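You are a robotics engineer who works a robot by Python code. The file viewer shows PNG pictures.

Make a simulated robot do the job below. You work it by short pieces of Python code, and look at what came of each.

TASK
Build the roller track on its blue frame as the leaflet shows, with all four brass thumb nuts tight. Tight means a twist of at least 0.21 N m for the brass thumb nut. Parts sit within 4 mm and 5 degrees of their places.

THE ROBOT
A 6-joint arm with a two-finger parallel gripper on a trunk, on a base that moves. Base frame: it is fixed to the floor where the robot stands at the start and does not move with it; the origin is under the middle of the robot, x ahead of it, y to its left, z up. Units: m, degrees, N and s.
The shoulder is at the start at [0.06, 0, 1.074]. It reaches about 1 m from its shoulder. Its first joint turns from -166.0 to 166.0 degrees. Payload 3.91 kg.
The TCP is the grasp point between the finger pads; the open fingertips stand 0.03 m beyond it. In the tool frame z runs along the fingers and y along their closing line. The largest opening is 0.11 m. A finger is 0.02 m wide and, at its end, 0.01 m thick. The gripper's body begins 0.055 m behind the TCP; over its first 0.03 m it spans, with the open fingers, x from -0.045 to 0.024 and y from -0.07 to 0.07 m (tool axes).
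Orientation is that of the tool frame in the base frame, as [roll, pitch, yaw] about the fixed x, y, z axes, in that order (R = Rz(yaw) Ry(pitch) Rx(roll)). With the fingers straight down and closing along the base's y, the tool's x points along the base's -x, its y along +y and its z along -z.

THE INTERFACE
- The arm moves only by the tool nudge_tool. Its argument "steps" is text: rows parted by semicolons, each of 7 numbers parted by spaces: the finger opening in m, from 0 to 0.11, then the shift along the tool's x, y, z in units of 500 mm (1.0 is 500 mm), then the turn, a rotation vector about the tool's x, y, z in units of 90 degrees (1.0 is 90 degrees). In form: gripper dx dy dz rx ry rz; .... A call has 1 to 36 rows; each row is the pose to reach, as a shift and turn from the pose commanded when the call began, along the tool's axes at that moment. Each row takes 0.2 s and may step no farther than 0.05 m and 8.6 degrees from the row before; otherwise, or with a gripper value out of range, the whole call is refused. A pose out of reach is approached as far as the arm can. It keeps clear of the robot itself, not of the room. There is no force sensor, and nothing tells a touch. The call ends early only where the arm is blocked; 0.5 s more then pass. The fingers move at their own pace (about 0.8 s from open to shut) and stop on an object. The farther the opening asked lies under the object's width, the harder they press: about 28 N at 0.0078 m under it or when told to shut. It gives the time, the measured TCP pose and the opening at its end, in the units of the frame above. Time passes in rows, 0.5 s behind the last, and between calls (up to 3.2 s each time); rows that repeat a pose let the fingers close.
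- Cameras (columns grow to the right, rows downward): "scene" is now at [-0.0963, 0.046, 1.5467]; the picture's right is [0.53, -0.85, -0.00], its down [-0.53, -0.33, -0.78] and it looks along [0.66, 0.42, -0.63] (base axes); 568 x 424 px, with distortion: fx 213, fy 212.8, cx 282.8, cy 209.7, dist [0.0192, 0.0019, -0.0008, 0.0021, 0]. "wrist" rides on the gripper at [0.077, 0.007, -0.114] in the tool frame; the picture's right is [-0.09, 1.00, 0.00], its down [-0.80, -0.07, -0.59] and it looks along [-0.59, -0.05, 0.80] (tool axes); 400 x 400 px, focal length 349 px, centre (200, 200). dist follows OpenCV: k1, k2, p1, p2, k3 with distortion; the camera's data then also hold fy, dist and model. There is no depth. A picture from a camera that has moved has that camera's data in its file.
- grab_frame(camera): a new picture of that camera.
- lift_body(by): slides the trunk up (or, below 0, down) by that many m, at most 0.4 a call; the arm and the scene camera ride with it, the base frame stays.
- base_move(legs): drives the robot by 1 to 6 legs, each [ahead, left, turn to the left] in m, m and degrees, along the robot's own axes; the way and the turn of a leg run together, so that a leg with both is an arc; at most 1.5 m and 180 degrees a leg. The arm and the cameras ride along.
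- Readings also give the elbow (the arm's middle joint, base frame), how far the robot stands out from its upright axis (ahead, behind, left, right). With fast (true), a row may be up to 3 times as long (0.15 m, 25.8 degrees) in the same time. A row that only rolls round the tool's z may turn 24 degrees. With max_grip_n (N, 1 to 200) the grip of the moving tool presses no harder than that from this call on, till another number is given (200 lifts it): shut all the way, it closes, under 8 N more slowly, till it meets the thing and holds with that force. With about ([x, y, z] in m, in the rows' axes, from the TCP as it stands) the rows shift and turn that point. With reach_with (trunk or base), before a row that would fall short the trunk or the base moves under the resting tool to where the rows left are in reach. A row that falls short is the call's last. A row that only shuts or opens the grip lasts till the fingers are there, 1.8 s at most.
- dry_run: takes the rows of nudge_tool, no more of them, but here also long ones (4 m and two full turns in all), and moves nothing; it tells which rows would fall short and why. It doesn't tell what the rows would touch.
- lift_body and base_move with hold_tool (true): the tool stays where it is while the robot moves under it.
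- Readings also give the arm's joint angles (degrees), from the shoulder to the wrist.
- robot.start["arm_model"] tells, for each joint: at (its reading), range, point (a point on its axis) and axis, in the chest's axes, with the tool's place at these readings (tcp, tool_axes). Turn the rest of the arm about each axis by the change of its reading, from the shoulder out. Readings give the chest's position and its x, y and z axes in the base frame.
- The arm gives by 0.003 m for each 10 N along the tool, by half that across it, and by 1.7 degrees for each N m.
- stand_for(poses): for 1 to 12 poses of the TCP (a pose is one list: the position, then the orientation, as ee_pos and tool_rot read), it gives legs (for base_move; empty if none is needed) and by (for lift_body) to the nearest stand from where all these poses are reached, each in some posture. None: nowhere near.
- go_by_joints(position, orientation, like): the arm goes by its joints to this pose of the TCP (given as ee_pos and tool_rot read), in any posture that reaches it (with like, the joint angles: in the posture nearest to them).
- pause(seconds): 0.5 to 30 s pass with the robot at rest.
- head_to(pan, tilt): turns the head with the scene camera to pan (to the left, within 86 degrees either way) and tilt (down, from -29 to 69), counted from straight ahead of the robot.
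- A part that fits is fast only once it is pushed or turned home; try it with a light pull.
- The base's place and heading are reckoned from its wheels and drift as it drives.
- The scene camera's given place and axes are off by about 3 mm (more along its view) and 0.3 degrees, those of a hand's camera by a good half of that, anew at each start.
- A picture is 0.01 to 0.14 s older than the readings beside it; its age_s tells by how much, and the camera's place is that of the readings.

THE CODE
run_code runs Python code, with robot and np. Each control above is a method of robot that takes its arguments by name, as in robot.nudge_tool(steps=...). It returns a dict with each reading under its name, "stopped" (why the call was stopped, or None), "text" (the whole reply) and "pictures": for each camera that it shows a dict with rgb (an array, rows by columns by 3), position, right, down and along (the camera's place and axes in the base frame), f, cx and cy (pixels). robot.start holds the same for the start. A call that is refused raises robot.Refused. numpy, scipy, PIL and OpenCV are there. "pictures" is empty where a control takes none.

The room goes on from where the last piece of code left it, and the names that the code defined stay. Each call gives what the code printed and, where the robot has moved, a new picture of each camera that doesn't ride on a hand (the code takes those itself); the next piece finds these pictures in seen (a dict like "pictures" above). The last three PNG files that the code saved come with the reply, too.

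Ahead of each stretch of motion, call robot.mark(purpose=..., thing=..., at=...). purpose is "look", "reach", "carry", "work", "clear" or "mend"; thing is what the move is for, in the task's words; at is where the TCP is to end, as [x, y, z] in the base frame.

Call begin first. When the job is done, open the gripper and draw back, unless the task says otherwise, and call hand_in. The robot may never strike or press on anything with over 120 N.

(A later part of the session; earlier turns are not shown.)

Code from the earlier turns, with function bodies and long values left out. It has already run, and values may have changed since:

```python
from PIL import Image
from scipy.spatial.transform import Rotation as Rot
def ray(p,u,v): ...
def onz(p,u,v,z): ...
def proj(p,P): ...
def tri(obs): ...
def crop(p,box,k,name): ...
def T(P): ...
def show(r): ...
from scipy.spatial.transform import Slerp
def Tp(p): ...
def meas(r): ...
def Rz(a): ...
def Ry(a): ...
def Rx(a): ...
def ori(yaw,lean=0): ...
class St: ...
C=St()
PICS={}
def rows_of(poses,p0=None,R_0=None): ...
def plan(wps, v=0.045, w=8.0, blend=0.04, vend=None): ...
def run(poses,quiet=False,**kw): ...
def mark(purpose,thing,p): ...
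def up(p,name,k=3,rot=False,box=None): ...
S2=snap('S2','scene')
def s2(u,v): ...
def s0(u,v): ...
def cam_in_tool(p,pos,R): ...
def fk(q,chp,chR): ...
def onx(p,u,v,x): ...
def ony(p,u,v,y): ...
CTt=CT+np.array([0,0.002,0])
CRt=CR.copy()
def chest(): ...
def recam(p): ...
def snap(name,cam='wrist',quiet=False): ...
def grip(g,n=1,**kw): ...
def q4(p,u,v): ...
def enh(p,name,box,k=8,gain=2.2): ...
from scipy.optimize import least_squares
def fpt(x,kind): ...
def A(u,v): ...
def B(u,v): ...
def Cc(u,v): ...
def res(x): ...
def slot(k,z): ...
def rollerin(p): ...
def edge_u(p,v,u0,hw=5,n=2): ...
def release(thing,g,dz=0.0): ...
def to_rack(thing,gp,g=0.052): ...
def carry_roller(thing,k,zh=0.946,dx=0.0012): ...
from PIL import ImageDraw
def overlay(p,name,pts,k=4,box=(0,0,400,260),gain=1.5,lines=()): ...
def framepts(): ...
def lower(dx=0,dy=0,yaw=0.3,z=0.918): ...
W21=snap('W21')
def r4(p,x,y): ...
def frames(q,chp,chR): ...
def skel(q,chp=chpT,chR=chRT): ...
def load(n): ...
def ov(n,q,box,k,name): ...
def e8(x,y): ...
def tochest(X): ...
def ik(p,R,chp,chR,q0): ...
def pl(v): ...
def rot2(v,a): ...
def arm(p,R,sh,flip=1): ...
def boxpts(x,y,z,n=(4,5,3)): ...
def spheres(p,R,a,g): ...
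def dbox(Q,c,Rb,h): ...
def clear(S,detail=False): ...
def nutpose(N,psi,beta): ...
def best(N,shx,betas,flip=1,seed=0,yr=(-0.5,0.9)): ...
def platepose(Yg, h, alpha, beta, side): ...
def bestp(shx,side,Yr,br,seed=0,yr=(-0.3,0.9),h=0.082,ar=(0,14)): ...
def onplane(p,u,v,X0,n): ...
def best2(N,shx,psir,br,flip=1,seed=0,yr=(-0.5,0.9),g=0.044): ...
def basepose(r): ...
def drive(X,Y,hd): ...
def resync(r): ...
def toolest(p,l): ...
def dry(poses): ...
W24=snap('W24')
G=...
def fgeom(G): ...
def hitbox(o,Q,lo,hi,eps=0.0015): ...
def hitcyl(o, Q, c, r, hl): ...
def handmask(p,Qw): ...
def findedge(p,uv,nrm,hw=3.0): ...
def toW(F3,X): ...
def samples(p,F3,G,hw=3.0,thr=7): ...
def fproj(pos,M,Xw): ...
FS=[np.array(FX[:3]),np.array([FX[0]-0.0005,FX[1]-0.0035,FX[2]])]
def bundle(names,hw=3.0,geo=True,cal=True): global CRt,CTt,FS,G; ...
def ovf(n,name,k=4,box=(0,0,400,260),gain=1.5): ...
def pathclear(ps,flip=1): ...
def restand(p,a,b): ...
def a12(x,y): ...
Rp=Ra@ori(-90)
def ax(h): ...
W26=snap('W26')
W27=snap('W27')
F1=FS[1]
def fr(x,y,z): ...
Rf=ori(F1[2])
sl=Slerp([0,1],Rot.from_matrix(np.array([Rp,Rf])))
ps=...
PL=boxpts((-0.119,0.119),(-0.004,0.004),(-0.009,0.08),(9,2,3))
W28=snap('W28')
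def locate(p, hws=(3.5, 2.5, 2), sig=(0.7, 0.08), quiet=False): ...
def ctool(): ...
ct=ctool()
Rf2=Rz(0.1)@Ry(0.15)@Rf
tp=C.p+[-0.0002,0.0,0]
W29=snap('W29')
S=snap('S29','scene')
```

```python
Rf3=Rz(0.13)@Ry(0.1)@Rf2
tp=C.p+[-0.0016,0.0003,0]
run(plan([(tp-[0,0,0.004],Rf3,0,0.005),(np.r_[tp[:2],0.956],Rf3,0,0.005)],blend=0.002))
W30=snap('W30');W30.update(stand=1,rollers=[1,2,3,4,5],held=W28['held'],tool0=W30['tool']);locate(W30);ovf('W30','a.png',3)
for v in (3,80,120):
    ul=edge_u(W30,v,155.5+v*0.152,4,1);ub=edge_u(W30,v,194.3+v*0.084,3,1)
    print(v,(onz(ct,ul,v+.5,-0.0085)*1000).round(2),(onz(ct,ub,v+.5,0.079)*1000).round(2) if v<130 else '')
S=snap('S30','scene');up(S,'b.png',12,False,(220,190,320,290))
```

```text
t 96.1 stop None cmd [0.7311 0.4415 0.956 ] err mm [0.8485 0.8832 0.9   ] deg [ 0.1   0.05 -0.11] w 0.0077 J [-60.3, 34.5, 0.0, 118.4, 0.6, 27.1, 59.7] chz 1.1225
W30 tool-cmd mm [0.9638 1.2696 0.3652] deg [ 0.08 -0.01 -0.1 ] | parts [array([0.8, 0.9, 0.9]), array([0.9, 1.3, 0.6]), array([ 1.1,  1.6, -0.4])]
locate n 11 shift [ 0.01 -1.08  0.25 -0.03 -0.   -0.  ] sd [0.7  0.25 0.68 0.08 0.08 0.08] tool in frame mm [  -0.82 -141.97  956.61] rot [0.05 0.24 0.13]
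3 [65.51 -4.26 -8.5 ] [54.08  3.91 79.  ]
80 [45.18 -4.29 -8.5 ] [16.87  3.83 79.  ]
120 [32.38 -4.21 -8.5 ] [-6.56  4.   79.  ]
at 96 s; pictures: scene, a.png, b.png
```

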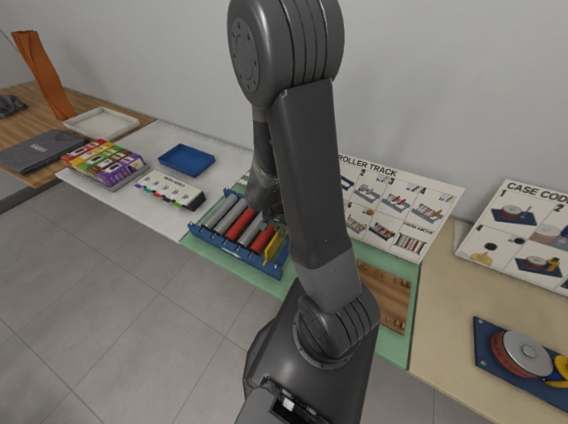

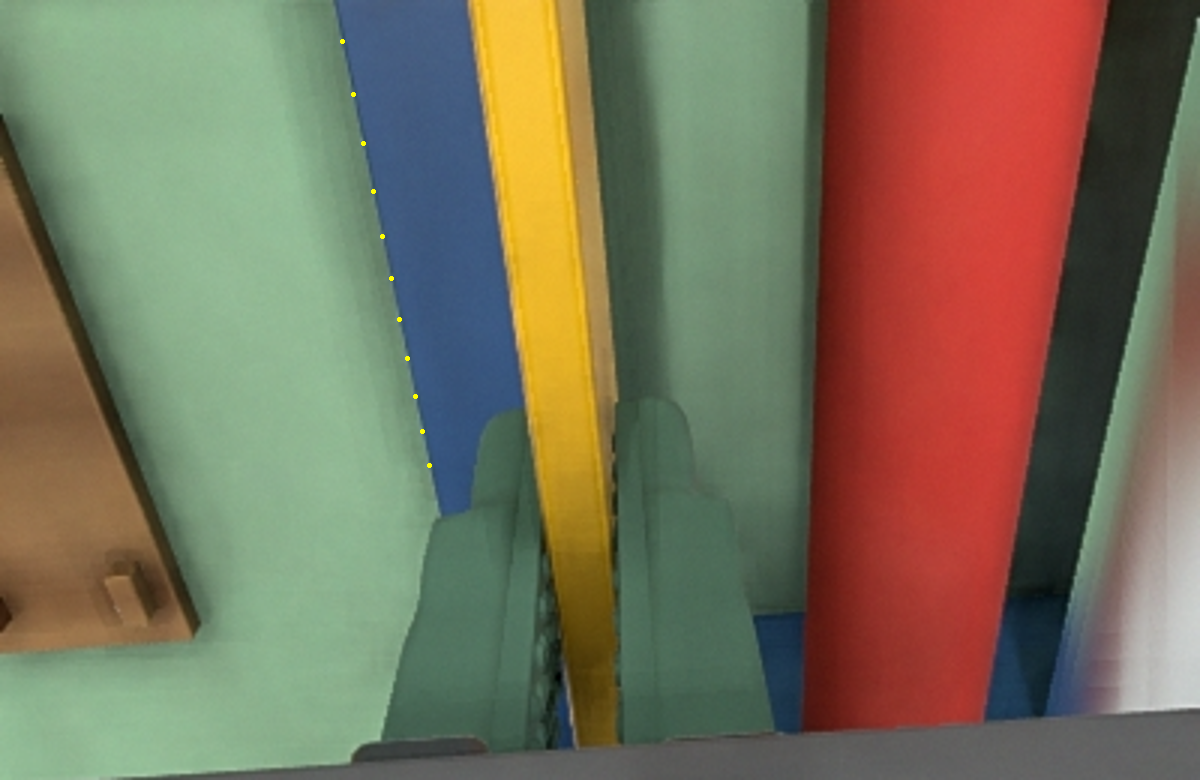

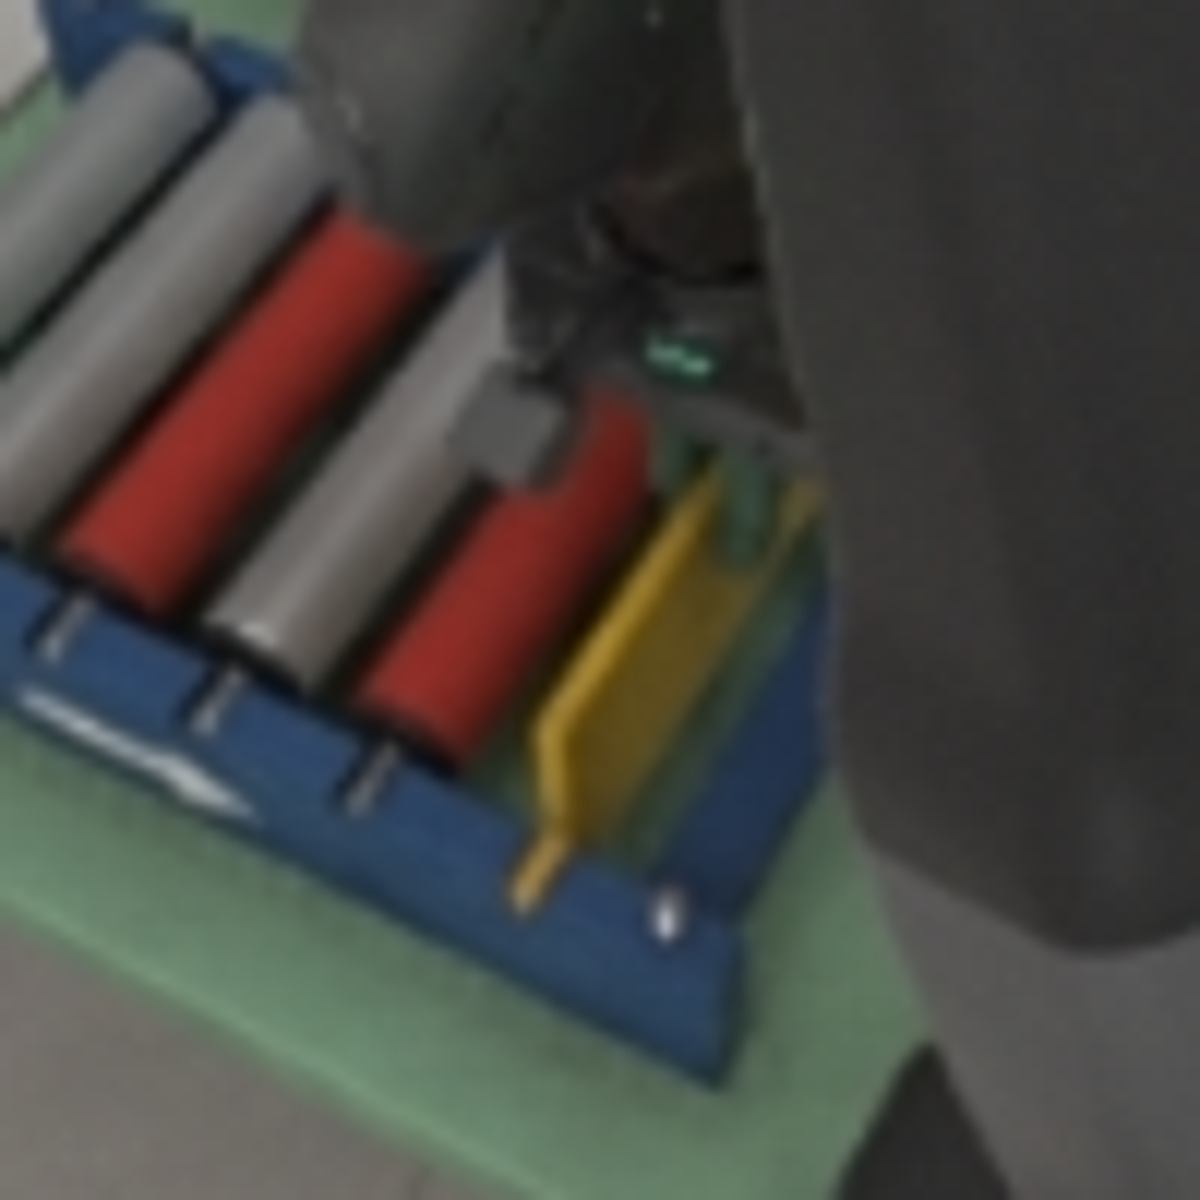

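```python
mark('clear','yellow stop plate',C.p+[0,0,0.07])
run([(C.p.copy(),C.R.copy(),g) for g in(0.014,0.03)],quiet=True)
Rb=ori(90.5);tp=np.array([0.942,0.597,1.085])
mark('reach','white bar',[0.942,0.597,0.897])
ps=plan([(C.p+[0,0,0.085],C.R,0.036,0.03),(tp,Rb,0.055)],blend=0.03);dry(ps)
run(ps)
W31=snap('W31');W31.update(stand=1,rollers=[1,2,3,4,5],held=None,tool0=W31['tool']);locate(W31);ovf('W31','a.png',4,gain=1.1)
S=snap('S31','scene');up(S,'b.png',8,False,(180,170,340,300))
```

```text
every row is in reach
t 100.9 stop None cmd [0.942 0.597 1.085] err mm [ 3.4066 -0.4408 -0.8   ] deg [ 0.1   0.   -0.17] w 0.0545 J [-49.4, 44.0, 0.0, 66.8, 0.2, 69.0, -40.5] chz 1.1224
W31 tool-cmd mm [ 2.3383  0.1066 -0.1838] deg [ 0.16  0.   -0.18] | parts [array([ 3.4, -0.4, -0.8]), array([1.3, 0.6, 1.2]), array([ 2.3,  0.2, -1. ])]
locate n 32 shift [ 0.32 -1.1  -0.16 -0.05 -0.02  0.01] sd [0.34 0.38 0.61 0.07 0.07 0.07] tool in frame mm [ 213.13   10.43 1084.66] rot [ 0.08 -0.1  89.82]
at 101 s; pictures: scene, a.png, b.png
```

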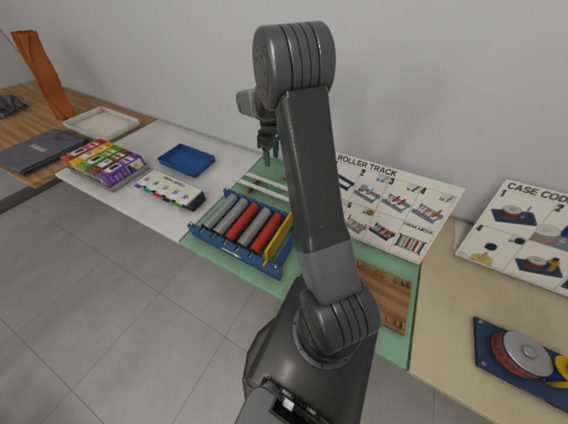

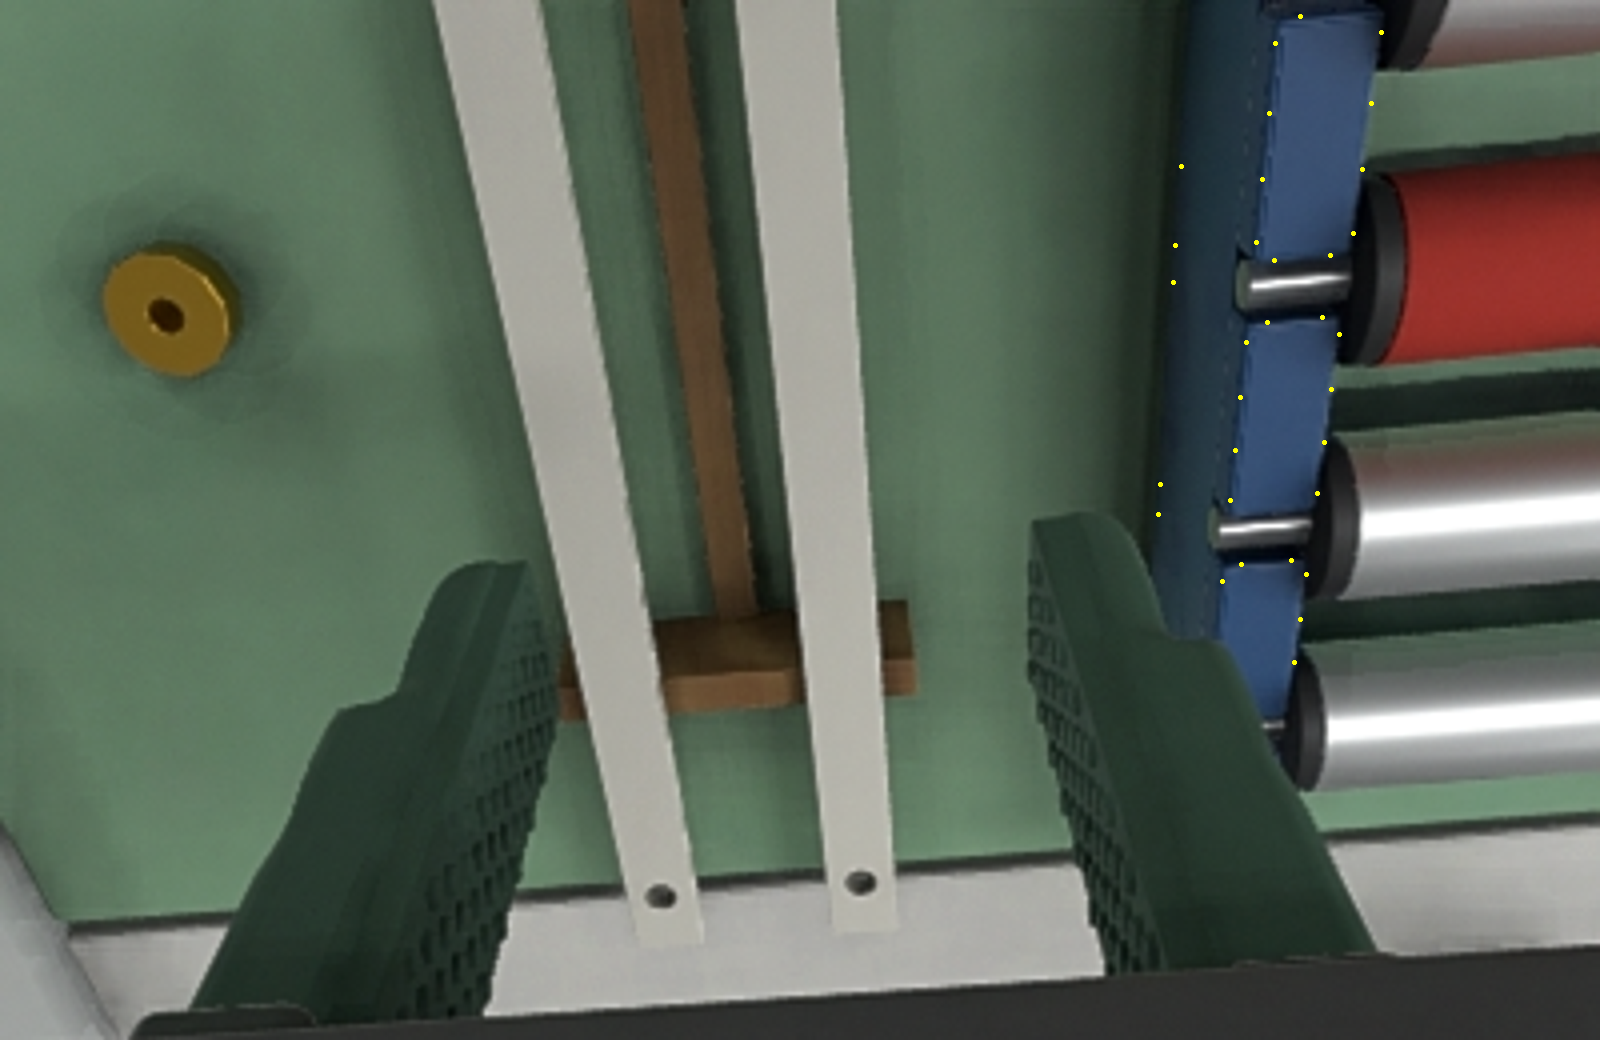

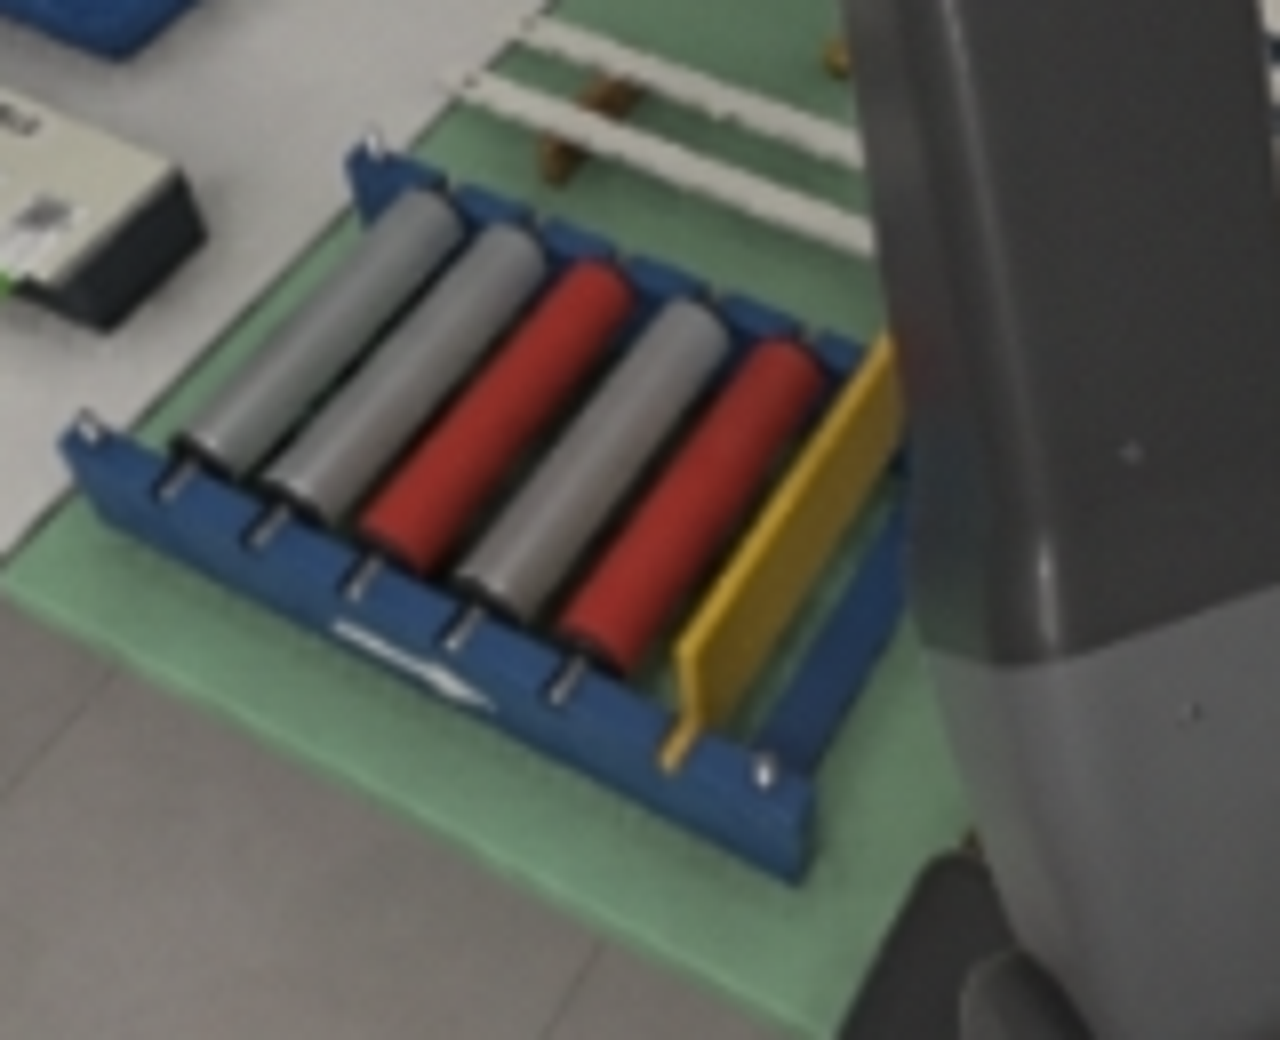

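```python
NM=['W5','W6','W7','W10','W13','W22','W23','W24','W28','W29','W30','W31']
for hw in(2.5,2): o,j=bundle(NM,hw)
print({k:round(float(v),4) for k,v in G.items()},FS);print(o.x[j:].reshape(-1,6).round(2))
def tiles(items,name,k=14,hw=18,gain=1.3,cols=3,marks=None):
    n=len(items);rows=(n+cols-1)//cols;S_=2*hw*k;im=Image.new('RGB',(cols*S_,rows*S_));org=[]
    for i,(p,u,v) in enumerate(items):
        u0,v0=int(u)-hw,int(v)-hw;a=Image.fromarray(np.clip(p['rgb']*gain,0,255).astype(np.uint8)).crop((u0,v0,u0+2*hw,v0+2*hw)).resize((S_,S_),Image.BICUBIC)
        if marks:
            d=ImageDraw.Draw(a)
            for L in marks[i]: d.line([tuple(x) for x in (proj(p,L)-[u0,v0])*k],fill=(255,0,255),width=1)
        im.paste(a,((i%cols)*S_,(i//cols)*S_));org.append((p,u0-(i%cols)*2*hw,v0-(i//cols)*2*hw))
    im.save(name);return lambda i,x,y:(org[i][0],org[i][1]+x/k,org[i][2]+y/k)
def circ(c,r,n=32): t=np.linspace(0,2*np.pi,n+1);return np.array(c)+np.c_[r*np.cos(t),r*np.sin(t),0*t]
ST=dict(y=0.1865,top=0.9275,r=0.004)
def stud(sx,sy,st=1,z=None): return toW(FS[st],np.array([sx*0.110,sy*ST['y'],ST['top'] if z is None else z]))
it=[];mk=[]
for n,sx,sy in(('W6',-1,1),('W10',1,1),('W5',1,-1),('W24',1,-1),('W23',-1,-1),('W22',-1,-1)):
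    p=PICS[n];c=stud(sx,sy,p['stand']);b=stud(sx,sy,p['stand'],G['zt']);uv=proj(p,(c+b)/2)[0];it.append((p,*uv));mk.append([circ(c,ST['r']),circ(b,ST['r'])])
tl=tiles(it,'a.png',marks=mk)
V21=restand(W21,0,1)
th_=tiles([(W31,861/4,882/4),(W31,661/4,896/4),r4(V21,1222,720),r4(V21,1509,771),(W24,1537/4,633/4),(W31,167/4,315/4)],'b.png',gain=1.0)
```

```text
n [194, 37, 14, 57, 16, 57, 93, 139, 38, 14, 11, 32] cost 91 cal [ 0.77  1.98  0.81 -0.02  0.13  0.01  0.74  1.51] sd [0.43 0.24 0.99 0.05 0.06 0.09 0.39 1.06]
n [194, 34, 14, 58, 16, 58, 83, 140, 37, 14, 11, 33] cost 74 cal [ 0.75  1.95  0.91 -0.04  0.14  0.03  0.74  1.61] sd [0.43 0.24 0.98 0.05 0.06 0.09 0.39 1.05]
{'zt': 0.9053, 'a': 0.1003, 'b': 0.1194, 'pitch': 0.056, 'sw': 0.0124, 'L': 0.2042, 'dep': 0.0091, 'y6': -0.1423, 'sw6': 0.0095, 'zb': 0.8367, 'cm0': 0.1552, 'cm1': 0.1846, 'cmz': 0.8477, 'off': -0.0002} [array([0.7319, 0.5855, 0.3601]), array([0.7316, 0.5846, 0.5877])]
[[-0.12 -0.11 -0.11 -0.   -0.02 -0.  ]
 [-0.01 -0.27 -0.24 -0.01  0.01  0.01]
 [ 0.23 -0.12  0.16 -0.01 -0.01  0.01]
 [ 0.07  0.56  0.2   0.04 -0.   -0.01]
 [-0.14 -0.05 -0.09 -0.    0.   -0.  ]
 [-0.02 -0.02  0.05  0.01  0.01  0.  ]
 [ 0.5  -0.02  0.22 -0.01 -0.02  0.02]
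 [-0.31  0.45 -0.09  0.03  0.03  0.01]
 [-0.19 -0.48 -0.17 -0.03  0.01  0.  ]
 [ 0.    0.06 -0.01  0.   -0.   -0.  ]
 [-0.    0.06 -0.01  0.   -0.   -0.  ]
 [ 0.   -0.06  0.09 -0.    0.01 -0.  ]]
at 101 s; pictures: a.png, b.png
```

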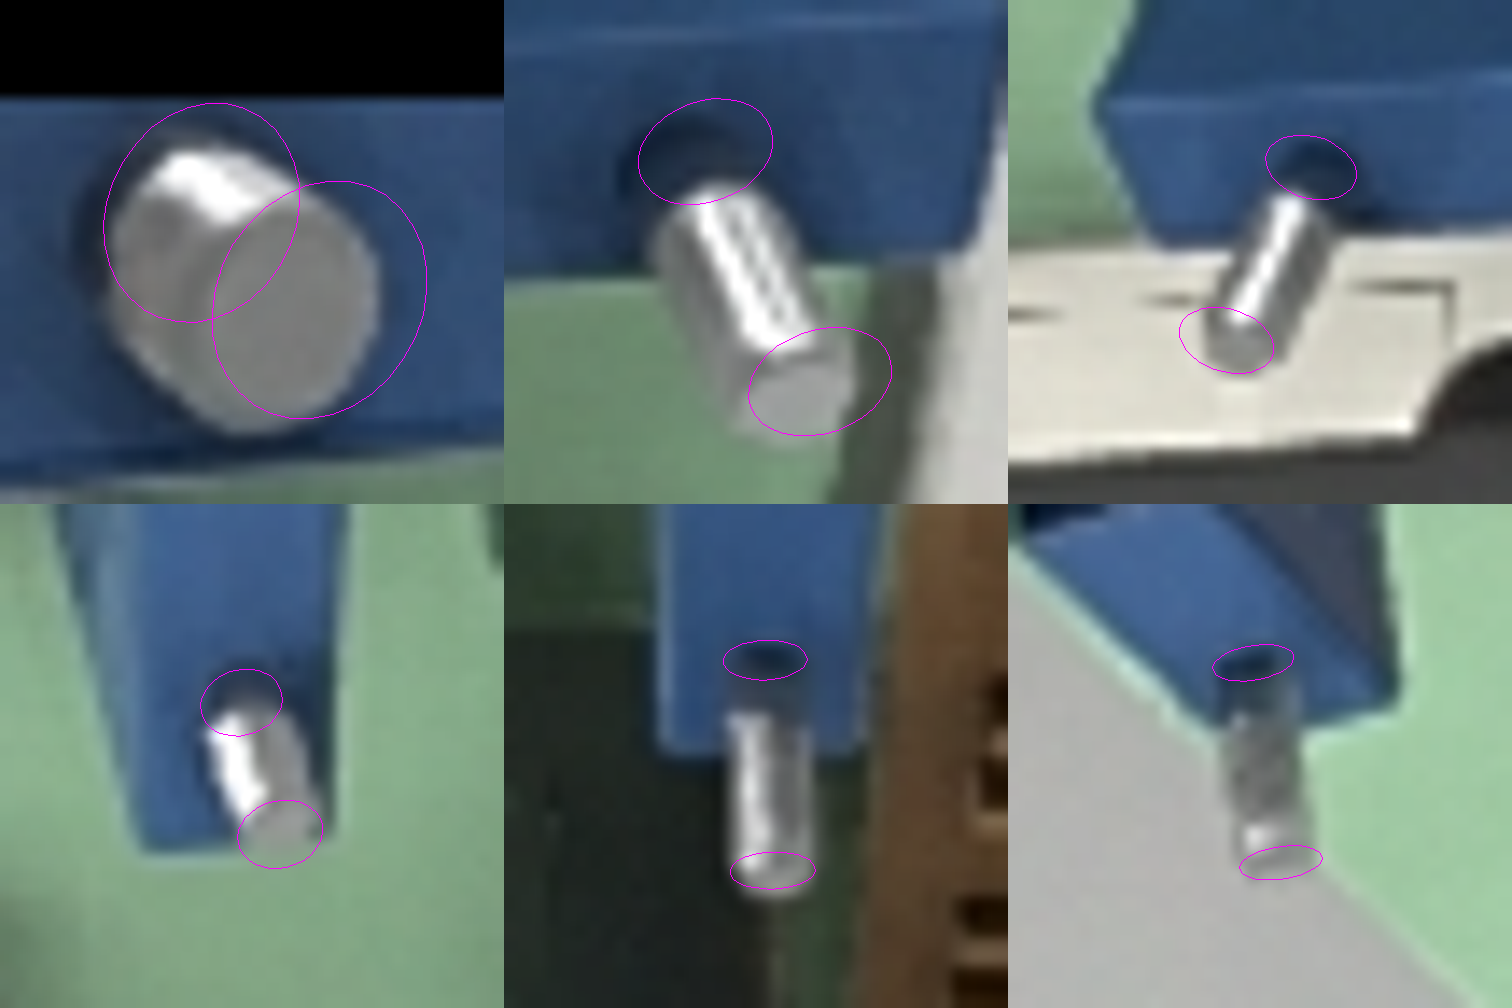

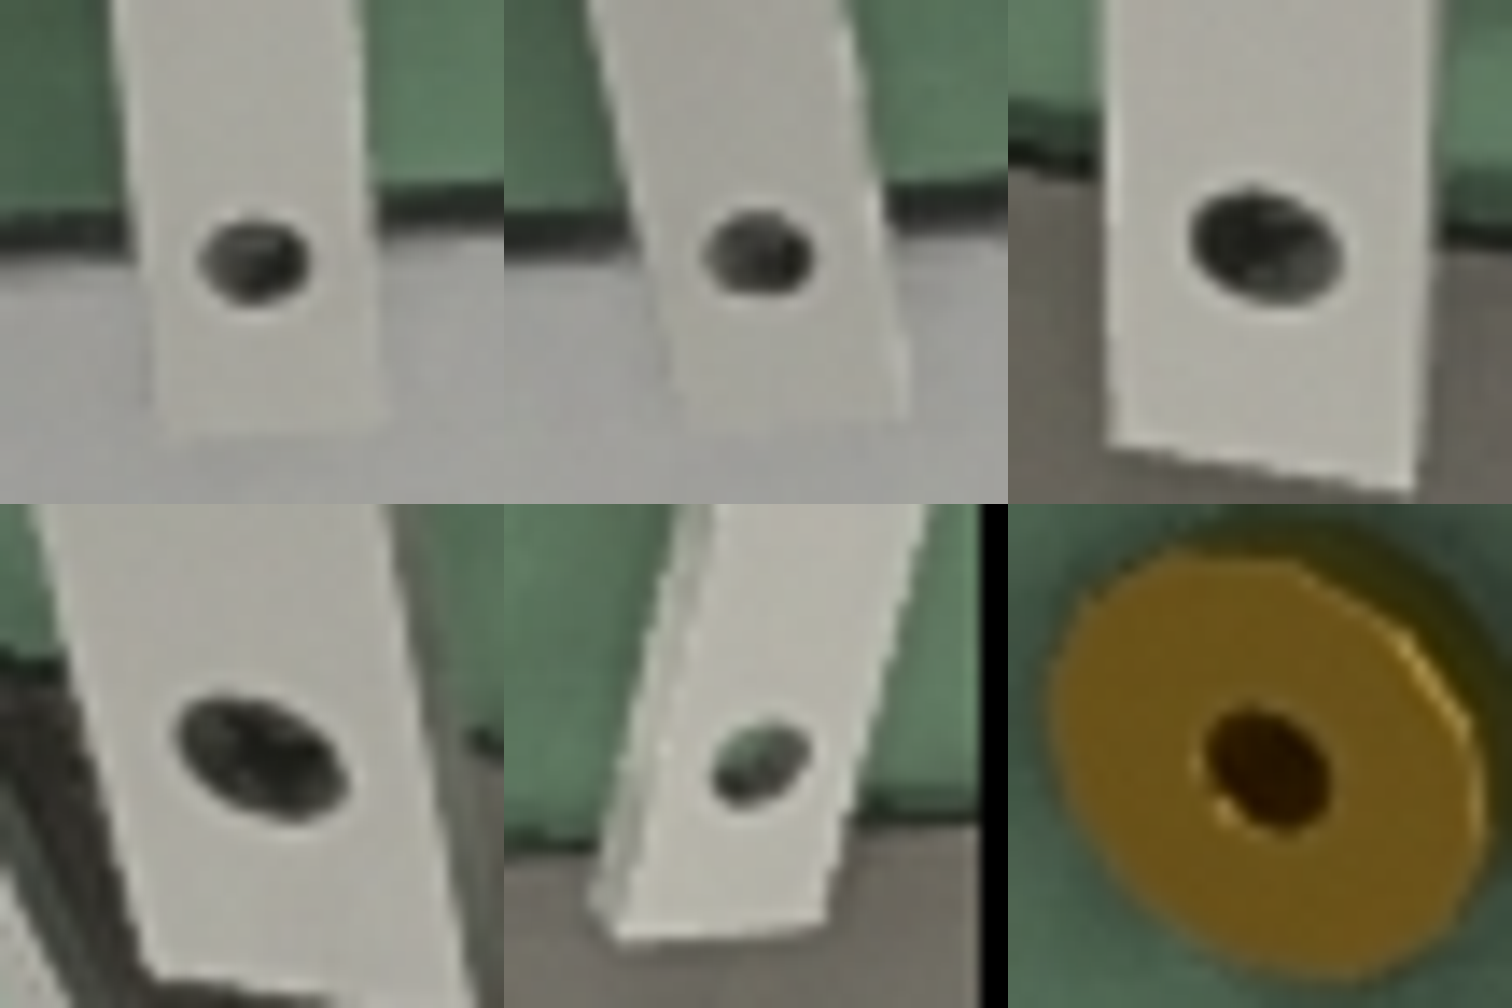

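```python
ob=[(tl(0,288,312),-1,1),(tl(1,796,395),1,1),(tl(2,1243,347),1,-1),(tl(3,281,835),1,-1),(tl(4,773,877),-1,-1),(tl(5,1281,863),-1,-1)]
def rs(x): return np.concatenate([proj(o[0],toW(FS[o[0]['stand']],np.array([sx*x[0],sy*x[1]+x[3],x[2]])))[0]-o[1:] for o,sx,sy in ob])
o=least_squares(rs,[0.11,0.186,0.928,0]);print(o.x,o.fun.round(2));ST.update(x=o.x[0],y=o.x[1],top=o.x[2],off=o.x[3])
for z in(0.876,0.878,0.880):
    H=[onz(*th_(i,x,y),z) for i,x,y in[(0,256,262),(1,761,253),(2,1266,247),(3,262,759),(4,761,764)]]
    print(z,np.array(H)[:,:2].tolist().__repr__()[:0],np.array(H)[:,:2].ravel(),'spans',H[0][1]-H[3][1],H[1][1]-H[2][1],H[1][1]-H[4][1])
print(tri([th_(2,1266,247),th_(4,761,764)]))
for i,pts in((0,[(198,262),(313,262),(137,262),(375,255)]),(2,[(1190,238),(1343,255),(1107,228),(1428,268)])): print([onz(*th_(i,*q),0.878)[0].round(4) for q in pts])
print('bar end',onz(*th_(2,1260,468),0.878),'thick',onx(*th_(4,590,900),onz(*th_(4,620,940),0.878)[0]),onz(*th_(4,620,940),0.878))
print('nutA',onz(*th_(5,1268,768),0.8525),tri([th_(5,1268,768),(restand(S2,0,1),*s2(606,252)[1:])]))
```

```text
[ 0.1099  0.1851  0.9285 -0.    ] [-0.17  0.    0.26 -0.05 -0.38  0.02  0.06 -0.42  0.09 -0.2  -0.21  0.33]
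0.876  [0.9399 0.7889 1.0004 0.7892 1.0027 0.4139 0.9419 0.4132 1.0048 0.4155] spans 0.3757305523031692 0.37525734453816084 0.37367056696864503
0.878  [0.9399 0.7872 1.     0.7875 1.0029 0.4158 0.9426 0.4151 1.0037 0.4167] spans 0.37213418975141727 0.37166507444148694 0.37076432056829633
0.88  [0.9399 0.7856 0.9996 0.7858 1.003  0.4177 0.9432 0.417  1.0025 0.4179] spans 0.3685378271996654 0.36807280434481304 0.3678580741679476
(array([1.003 , 0.4174, 0.8795]), [0.000165512965189671, 0.0001655129651896141])
[np.float64(0.9448), np.float64(0.935), np.float64(0.95), np.float64(0.9297)]
[np.float64(0.9981), np.float64(1.0077), np.float64(0.9929), np.float64(1.0131)]
bar end [1.0028 0.3958 0.878 ] thick [0.994  0.3971 0.8703] [0.994 0.397 0.878]
nutA [1.0996 0.6138 0.8525] (array([1.1036, 0.6148, 0.8428]), [0.001657928487844215, 0.0016579284878442012])
at 101 s; pictures: none, as the robot has not moved
```

```python
F1=FS[1];BAR=[np.array([0.9415,0.6015,0.8787]),np.array([1.0016,0.6019,0.8787])]
gp=np.r_[BAR[0][:2],0.8985]-[0.0015,0.0002,0];Rb=ori(90.6)
run(plan([(gp+[0,0,0.06],Rb,0.042),(gp,Rb,0.042,0.022)]))
W32=snap('W32');up(W32,'a.png',3,False,(0,0,400,260))
def baredges(p,zt,vs=(4,30,60,90,120,150,180,210,232),c=0.0):
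    # top edges of a bar lying along the tool's x at tool height zt: centre line y = a + b x, and width
    ct=ctool();out=[]
    for sg in(1,-1):
        X=np.c_[np.linspace(0.06,-0.03,40),np.full(40,c+sg*0.01),np.full(40,zt)];uv=proj(ct,X);ok=(uv[:,1]>3)&(uv[:,1]<232)
        if p['w']<0.025: ok&=(X[:,0]>0.013)
        X,uv=X[ok],uv[ok];d=uv[-1]-uv[0];d/=np.linalg.norm(d);nr=np.tile([-d[1],d[0]],(len(uv),1))
        for hw in(6,2):
            off,gm,k=findedge(p,uv,nr,hw);m=np.polyfit(X[k,0],off[k],1) if hw==2 else [0,np.median(off[k])];uv=uv+nr*np.polyval(m,X[:,0])[:,None]
        Q=np.array([onz(ct,u,v,zt) for u,v in uv]);out.append(np.polyfit(Q[:,0],Q[:,1],1))
    a,b=out;print('bar in tool: centre %.2f mm, angle %.3f deg, width %.2f mm, width slope %.4f'%((a[1]+b[1])*500,np.degrees((a[0]+b[0])/2),(a[1]-b[1])*1000,a[0]-b[0]))
    return (a+b)/2
baredges(W32,W32['tool'][0][2]-0.8787);print(W32['tool'][0])
```

```text
t 103.1 stop None cmd [0.94   0.6013 0.8985] err mm [ 1.3756  0.7355 -1.5   ] deg [-0.1  -0.   -0.07] w 0.0426 J [-50.0, 60.0, 0.0, 71.6, 0.1, 48.5, -40.0] chz 1.1224
W32 tool-cmd mm [ 0.881   1.021  -1.0951] deg [-0.1   0.06 -0.08] | parts [array([ 1.4,  0.7, -1.5]), array([-0. ,  1. ,  0.2]), array([ 1.3,  1.3, -1.9])]
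bar in tool: centre -0.58 mm, angle -0.093 deg, width 19.95 mm, width slope -0.0008
[0.9409 0.6023 0.8974]
at 103 s; pictures: scene, a.png
```

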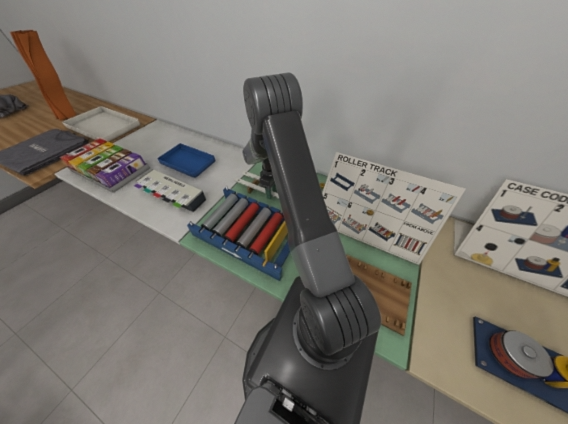

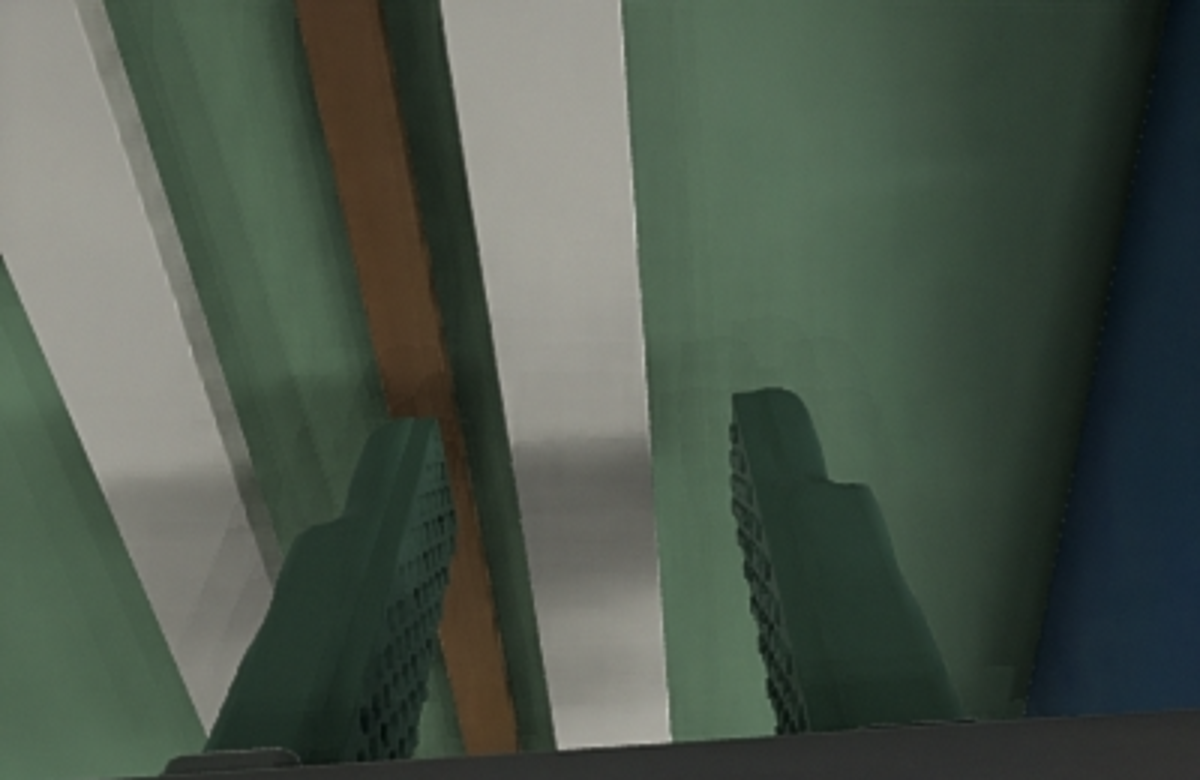

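```python
grip(0.008)
W33=snap('W33');zt_bar=0.5*(W32['tool'][0][2]+W33['tool'][0][2])-0.8787;baredges(W33,zt_bar);print(W33['tool'][0],zt_bar)
tp=fr(0.1099,0,0.960)+[-0.0005,0.0,0];Rb=ori(90+F1[2]+0.05)
mark('carry','white bar',fr(0.1099,0,0.935))
run(plan([(np.r_[C.p[:2],0.965],Rb,0.008,0.025),(tp+[0.02,0,0.012],Rb,0.008,0.03),(tp,Rb,0.008,0.012)],blend=0.03))
W34=snap('W34');baredges(W34,zt_bar)
HB=[((-0.21,-0.0115,zt_bar-0.001),(0.21,0.0115,zt_bar+0.009))]
W34.update(stand=1,rollers=[1,2,3,4,5],held=HB,tool0=W34['tool']);ovf('W34','a.png',4,gain=1.2)
S=snap('S34','scene');up(S,'b.png',8,False,(180,170,340,300))
```

```text
t 103.9 stop None cmd [0.94   0.6013 0.8985] err mm [-0.444   2.4931 -0.8   ] deg [-0.1   0.1  -0.07] w 0.0194 J [-50.1, 59.9, 0.0, 71.7, 0.1, 48.5, -39.9] chz 1.1224
W33 tool-cmd mm [-0.337   1.5372 -0.3116] deg [-0.14  0.1  -0.09] | parts [array([-0.4,  2.5, -0.8]), array([-1.1,  1.3,  0.8]), array([ 0.6,  0.8, -0.9])]
bar in tool: centre -0.07 mm, angle -0.071 deg, width 19.98 mm, width slope -0.0010
[0.9397 0.6028 0.8982] 0.019096648692460416
t 106.1 stop None cmd [0.841  0.5857 0.96  ] err mm [-0.5599  1.7451  0.3   ] deg [-0.1  -0.   -0.21] w 0.0194 J [-57.6, 46.9, 0.0, 87.1, 0.1, 46.1, -32.4] chz 1.1224
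W34 tool-cmd mm [-0.6072  1.0219  0.553 ] deg [-0.13  0.06 -0.17] | parts [array([-0.6,  1.7,  0.3]), array([-1. ,  1.1,  1.2]), array([-0.2,  0.2,  0.1])]
bar in tool: centre -0.05 mm, angle -0.056 deg, width 20.01 mm, width slope -0.0004
at 106 s; pictures: scene, a.png, b.png
```

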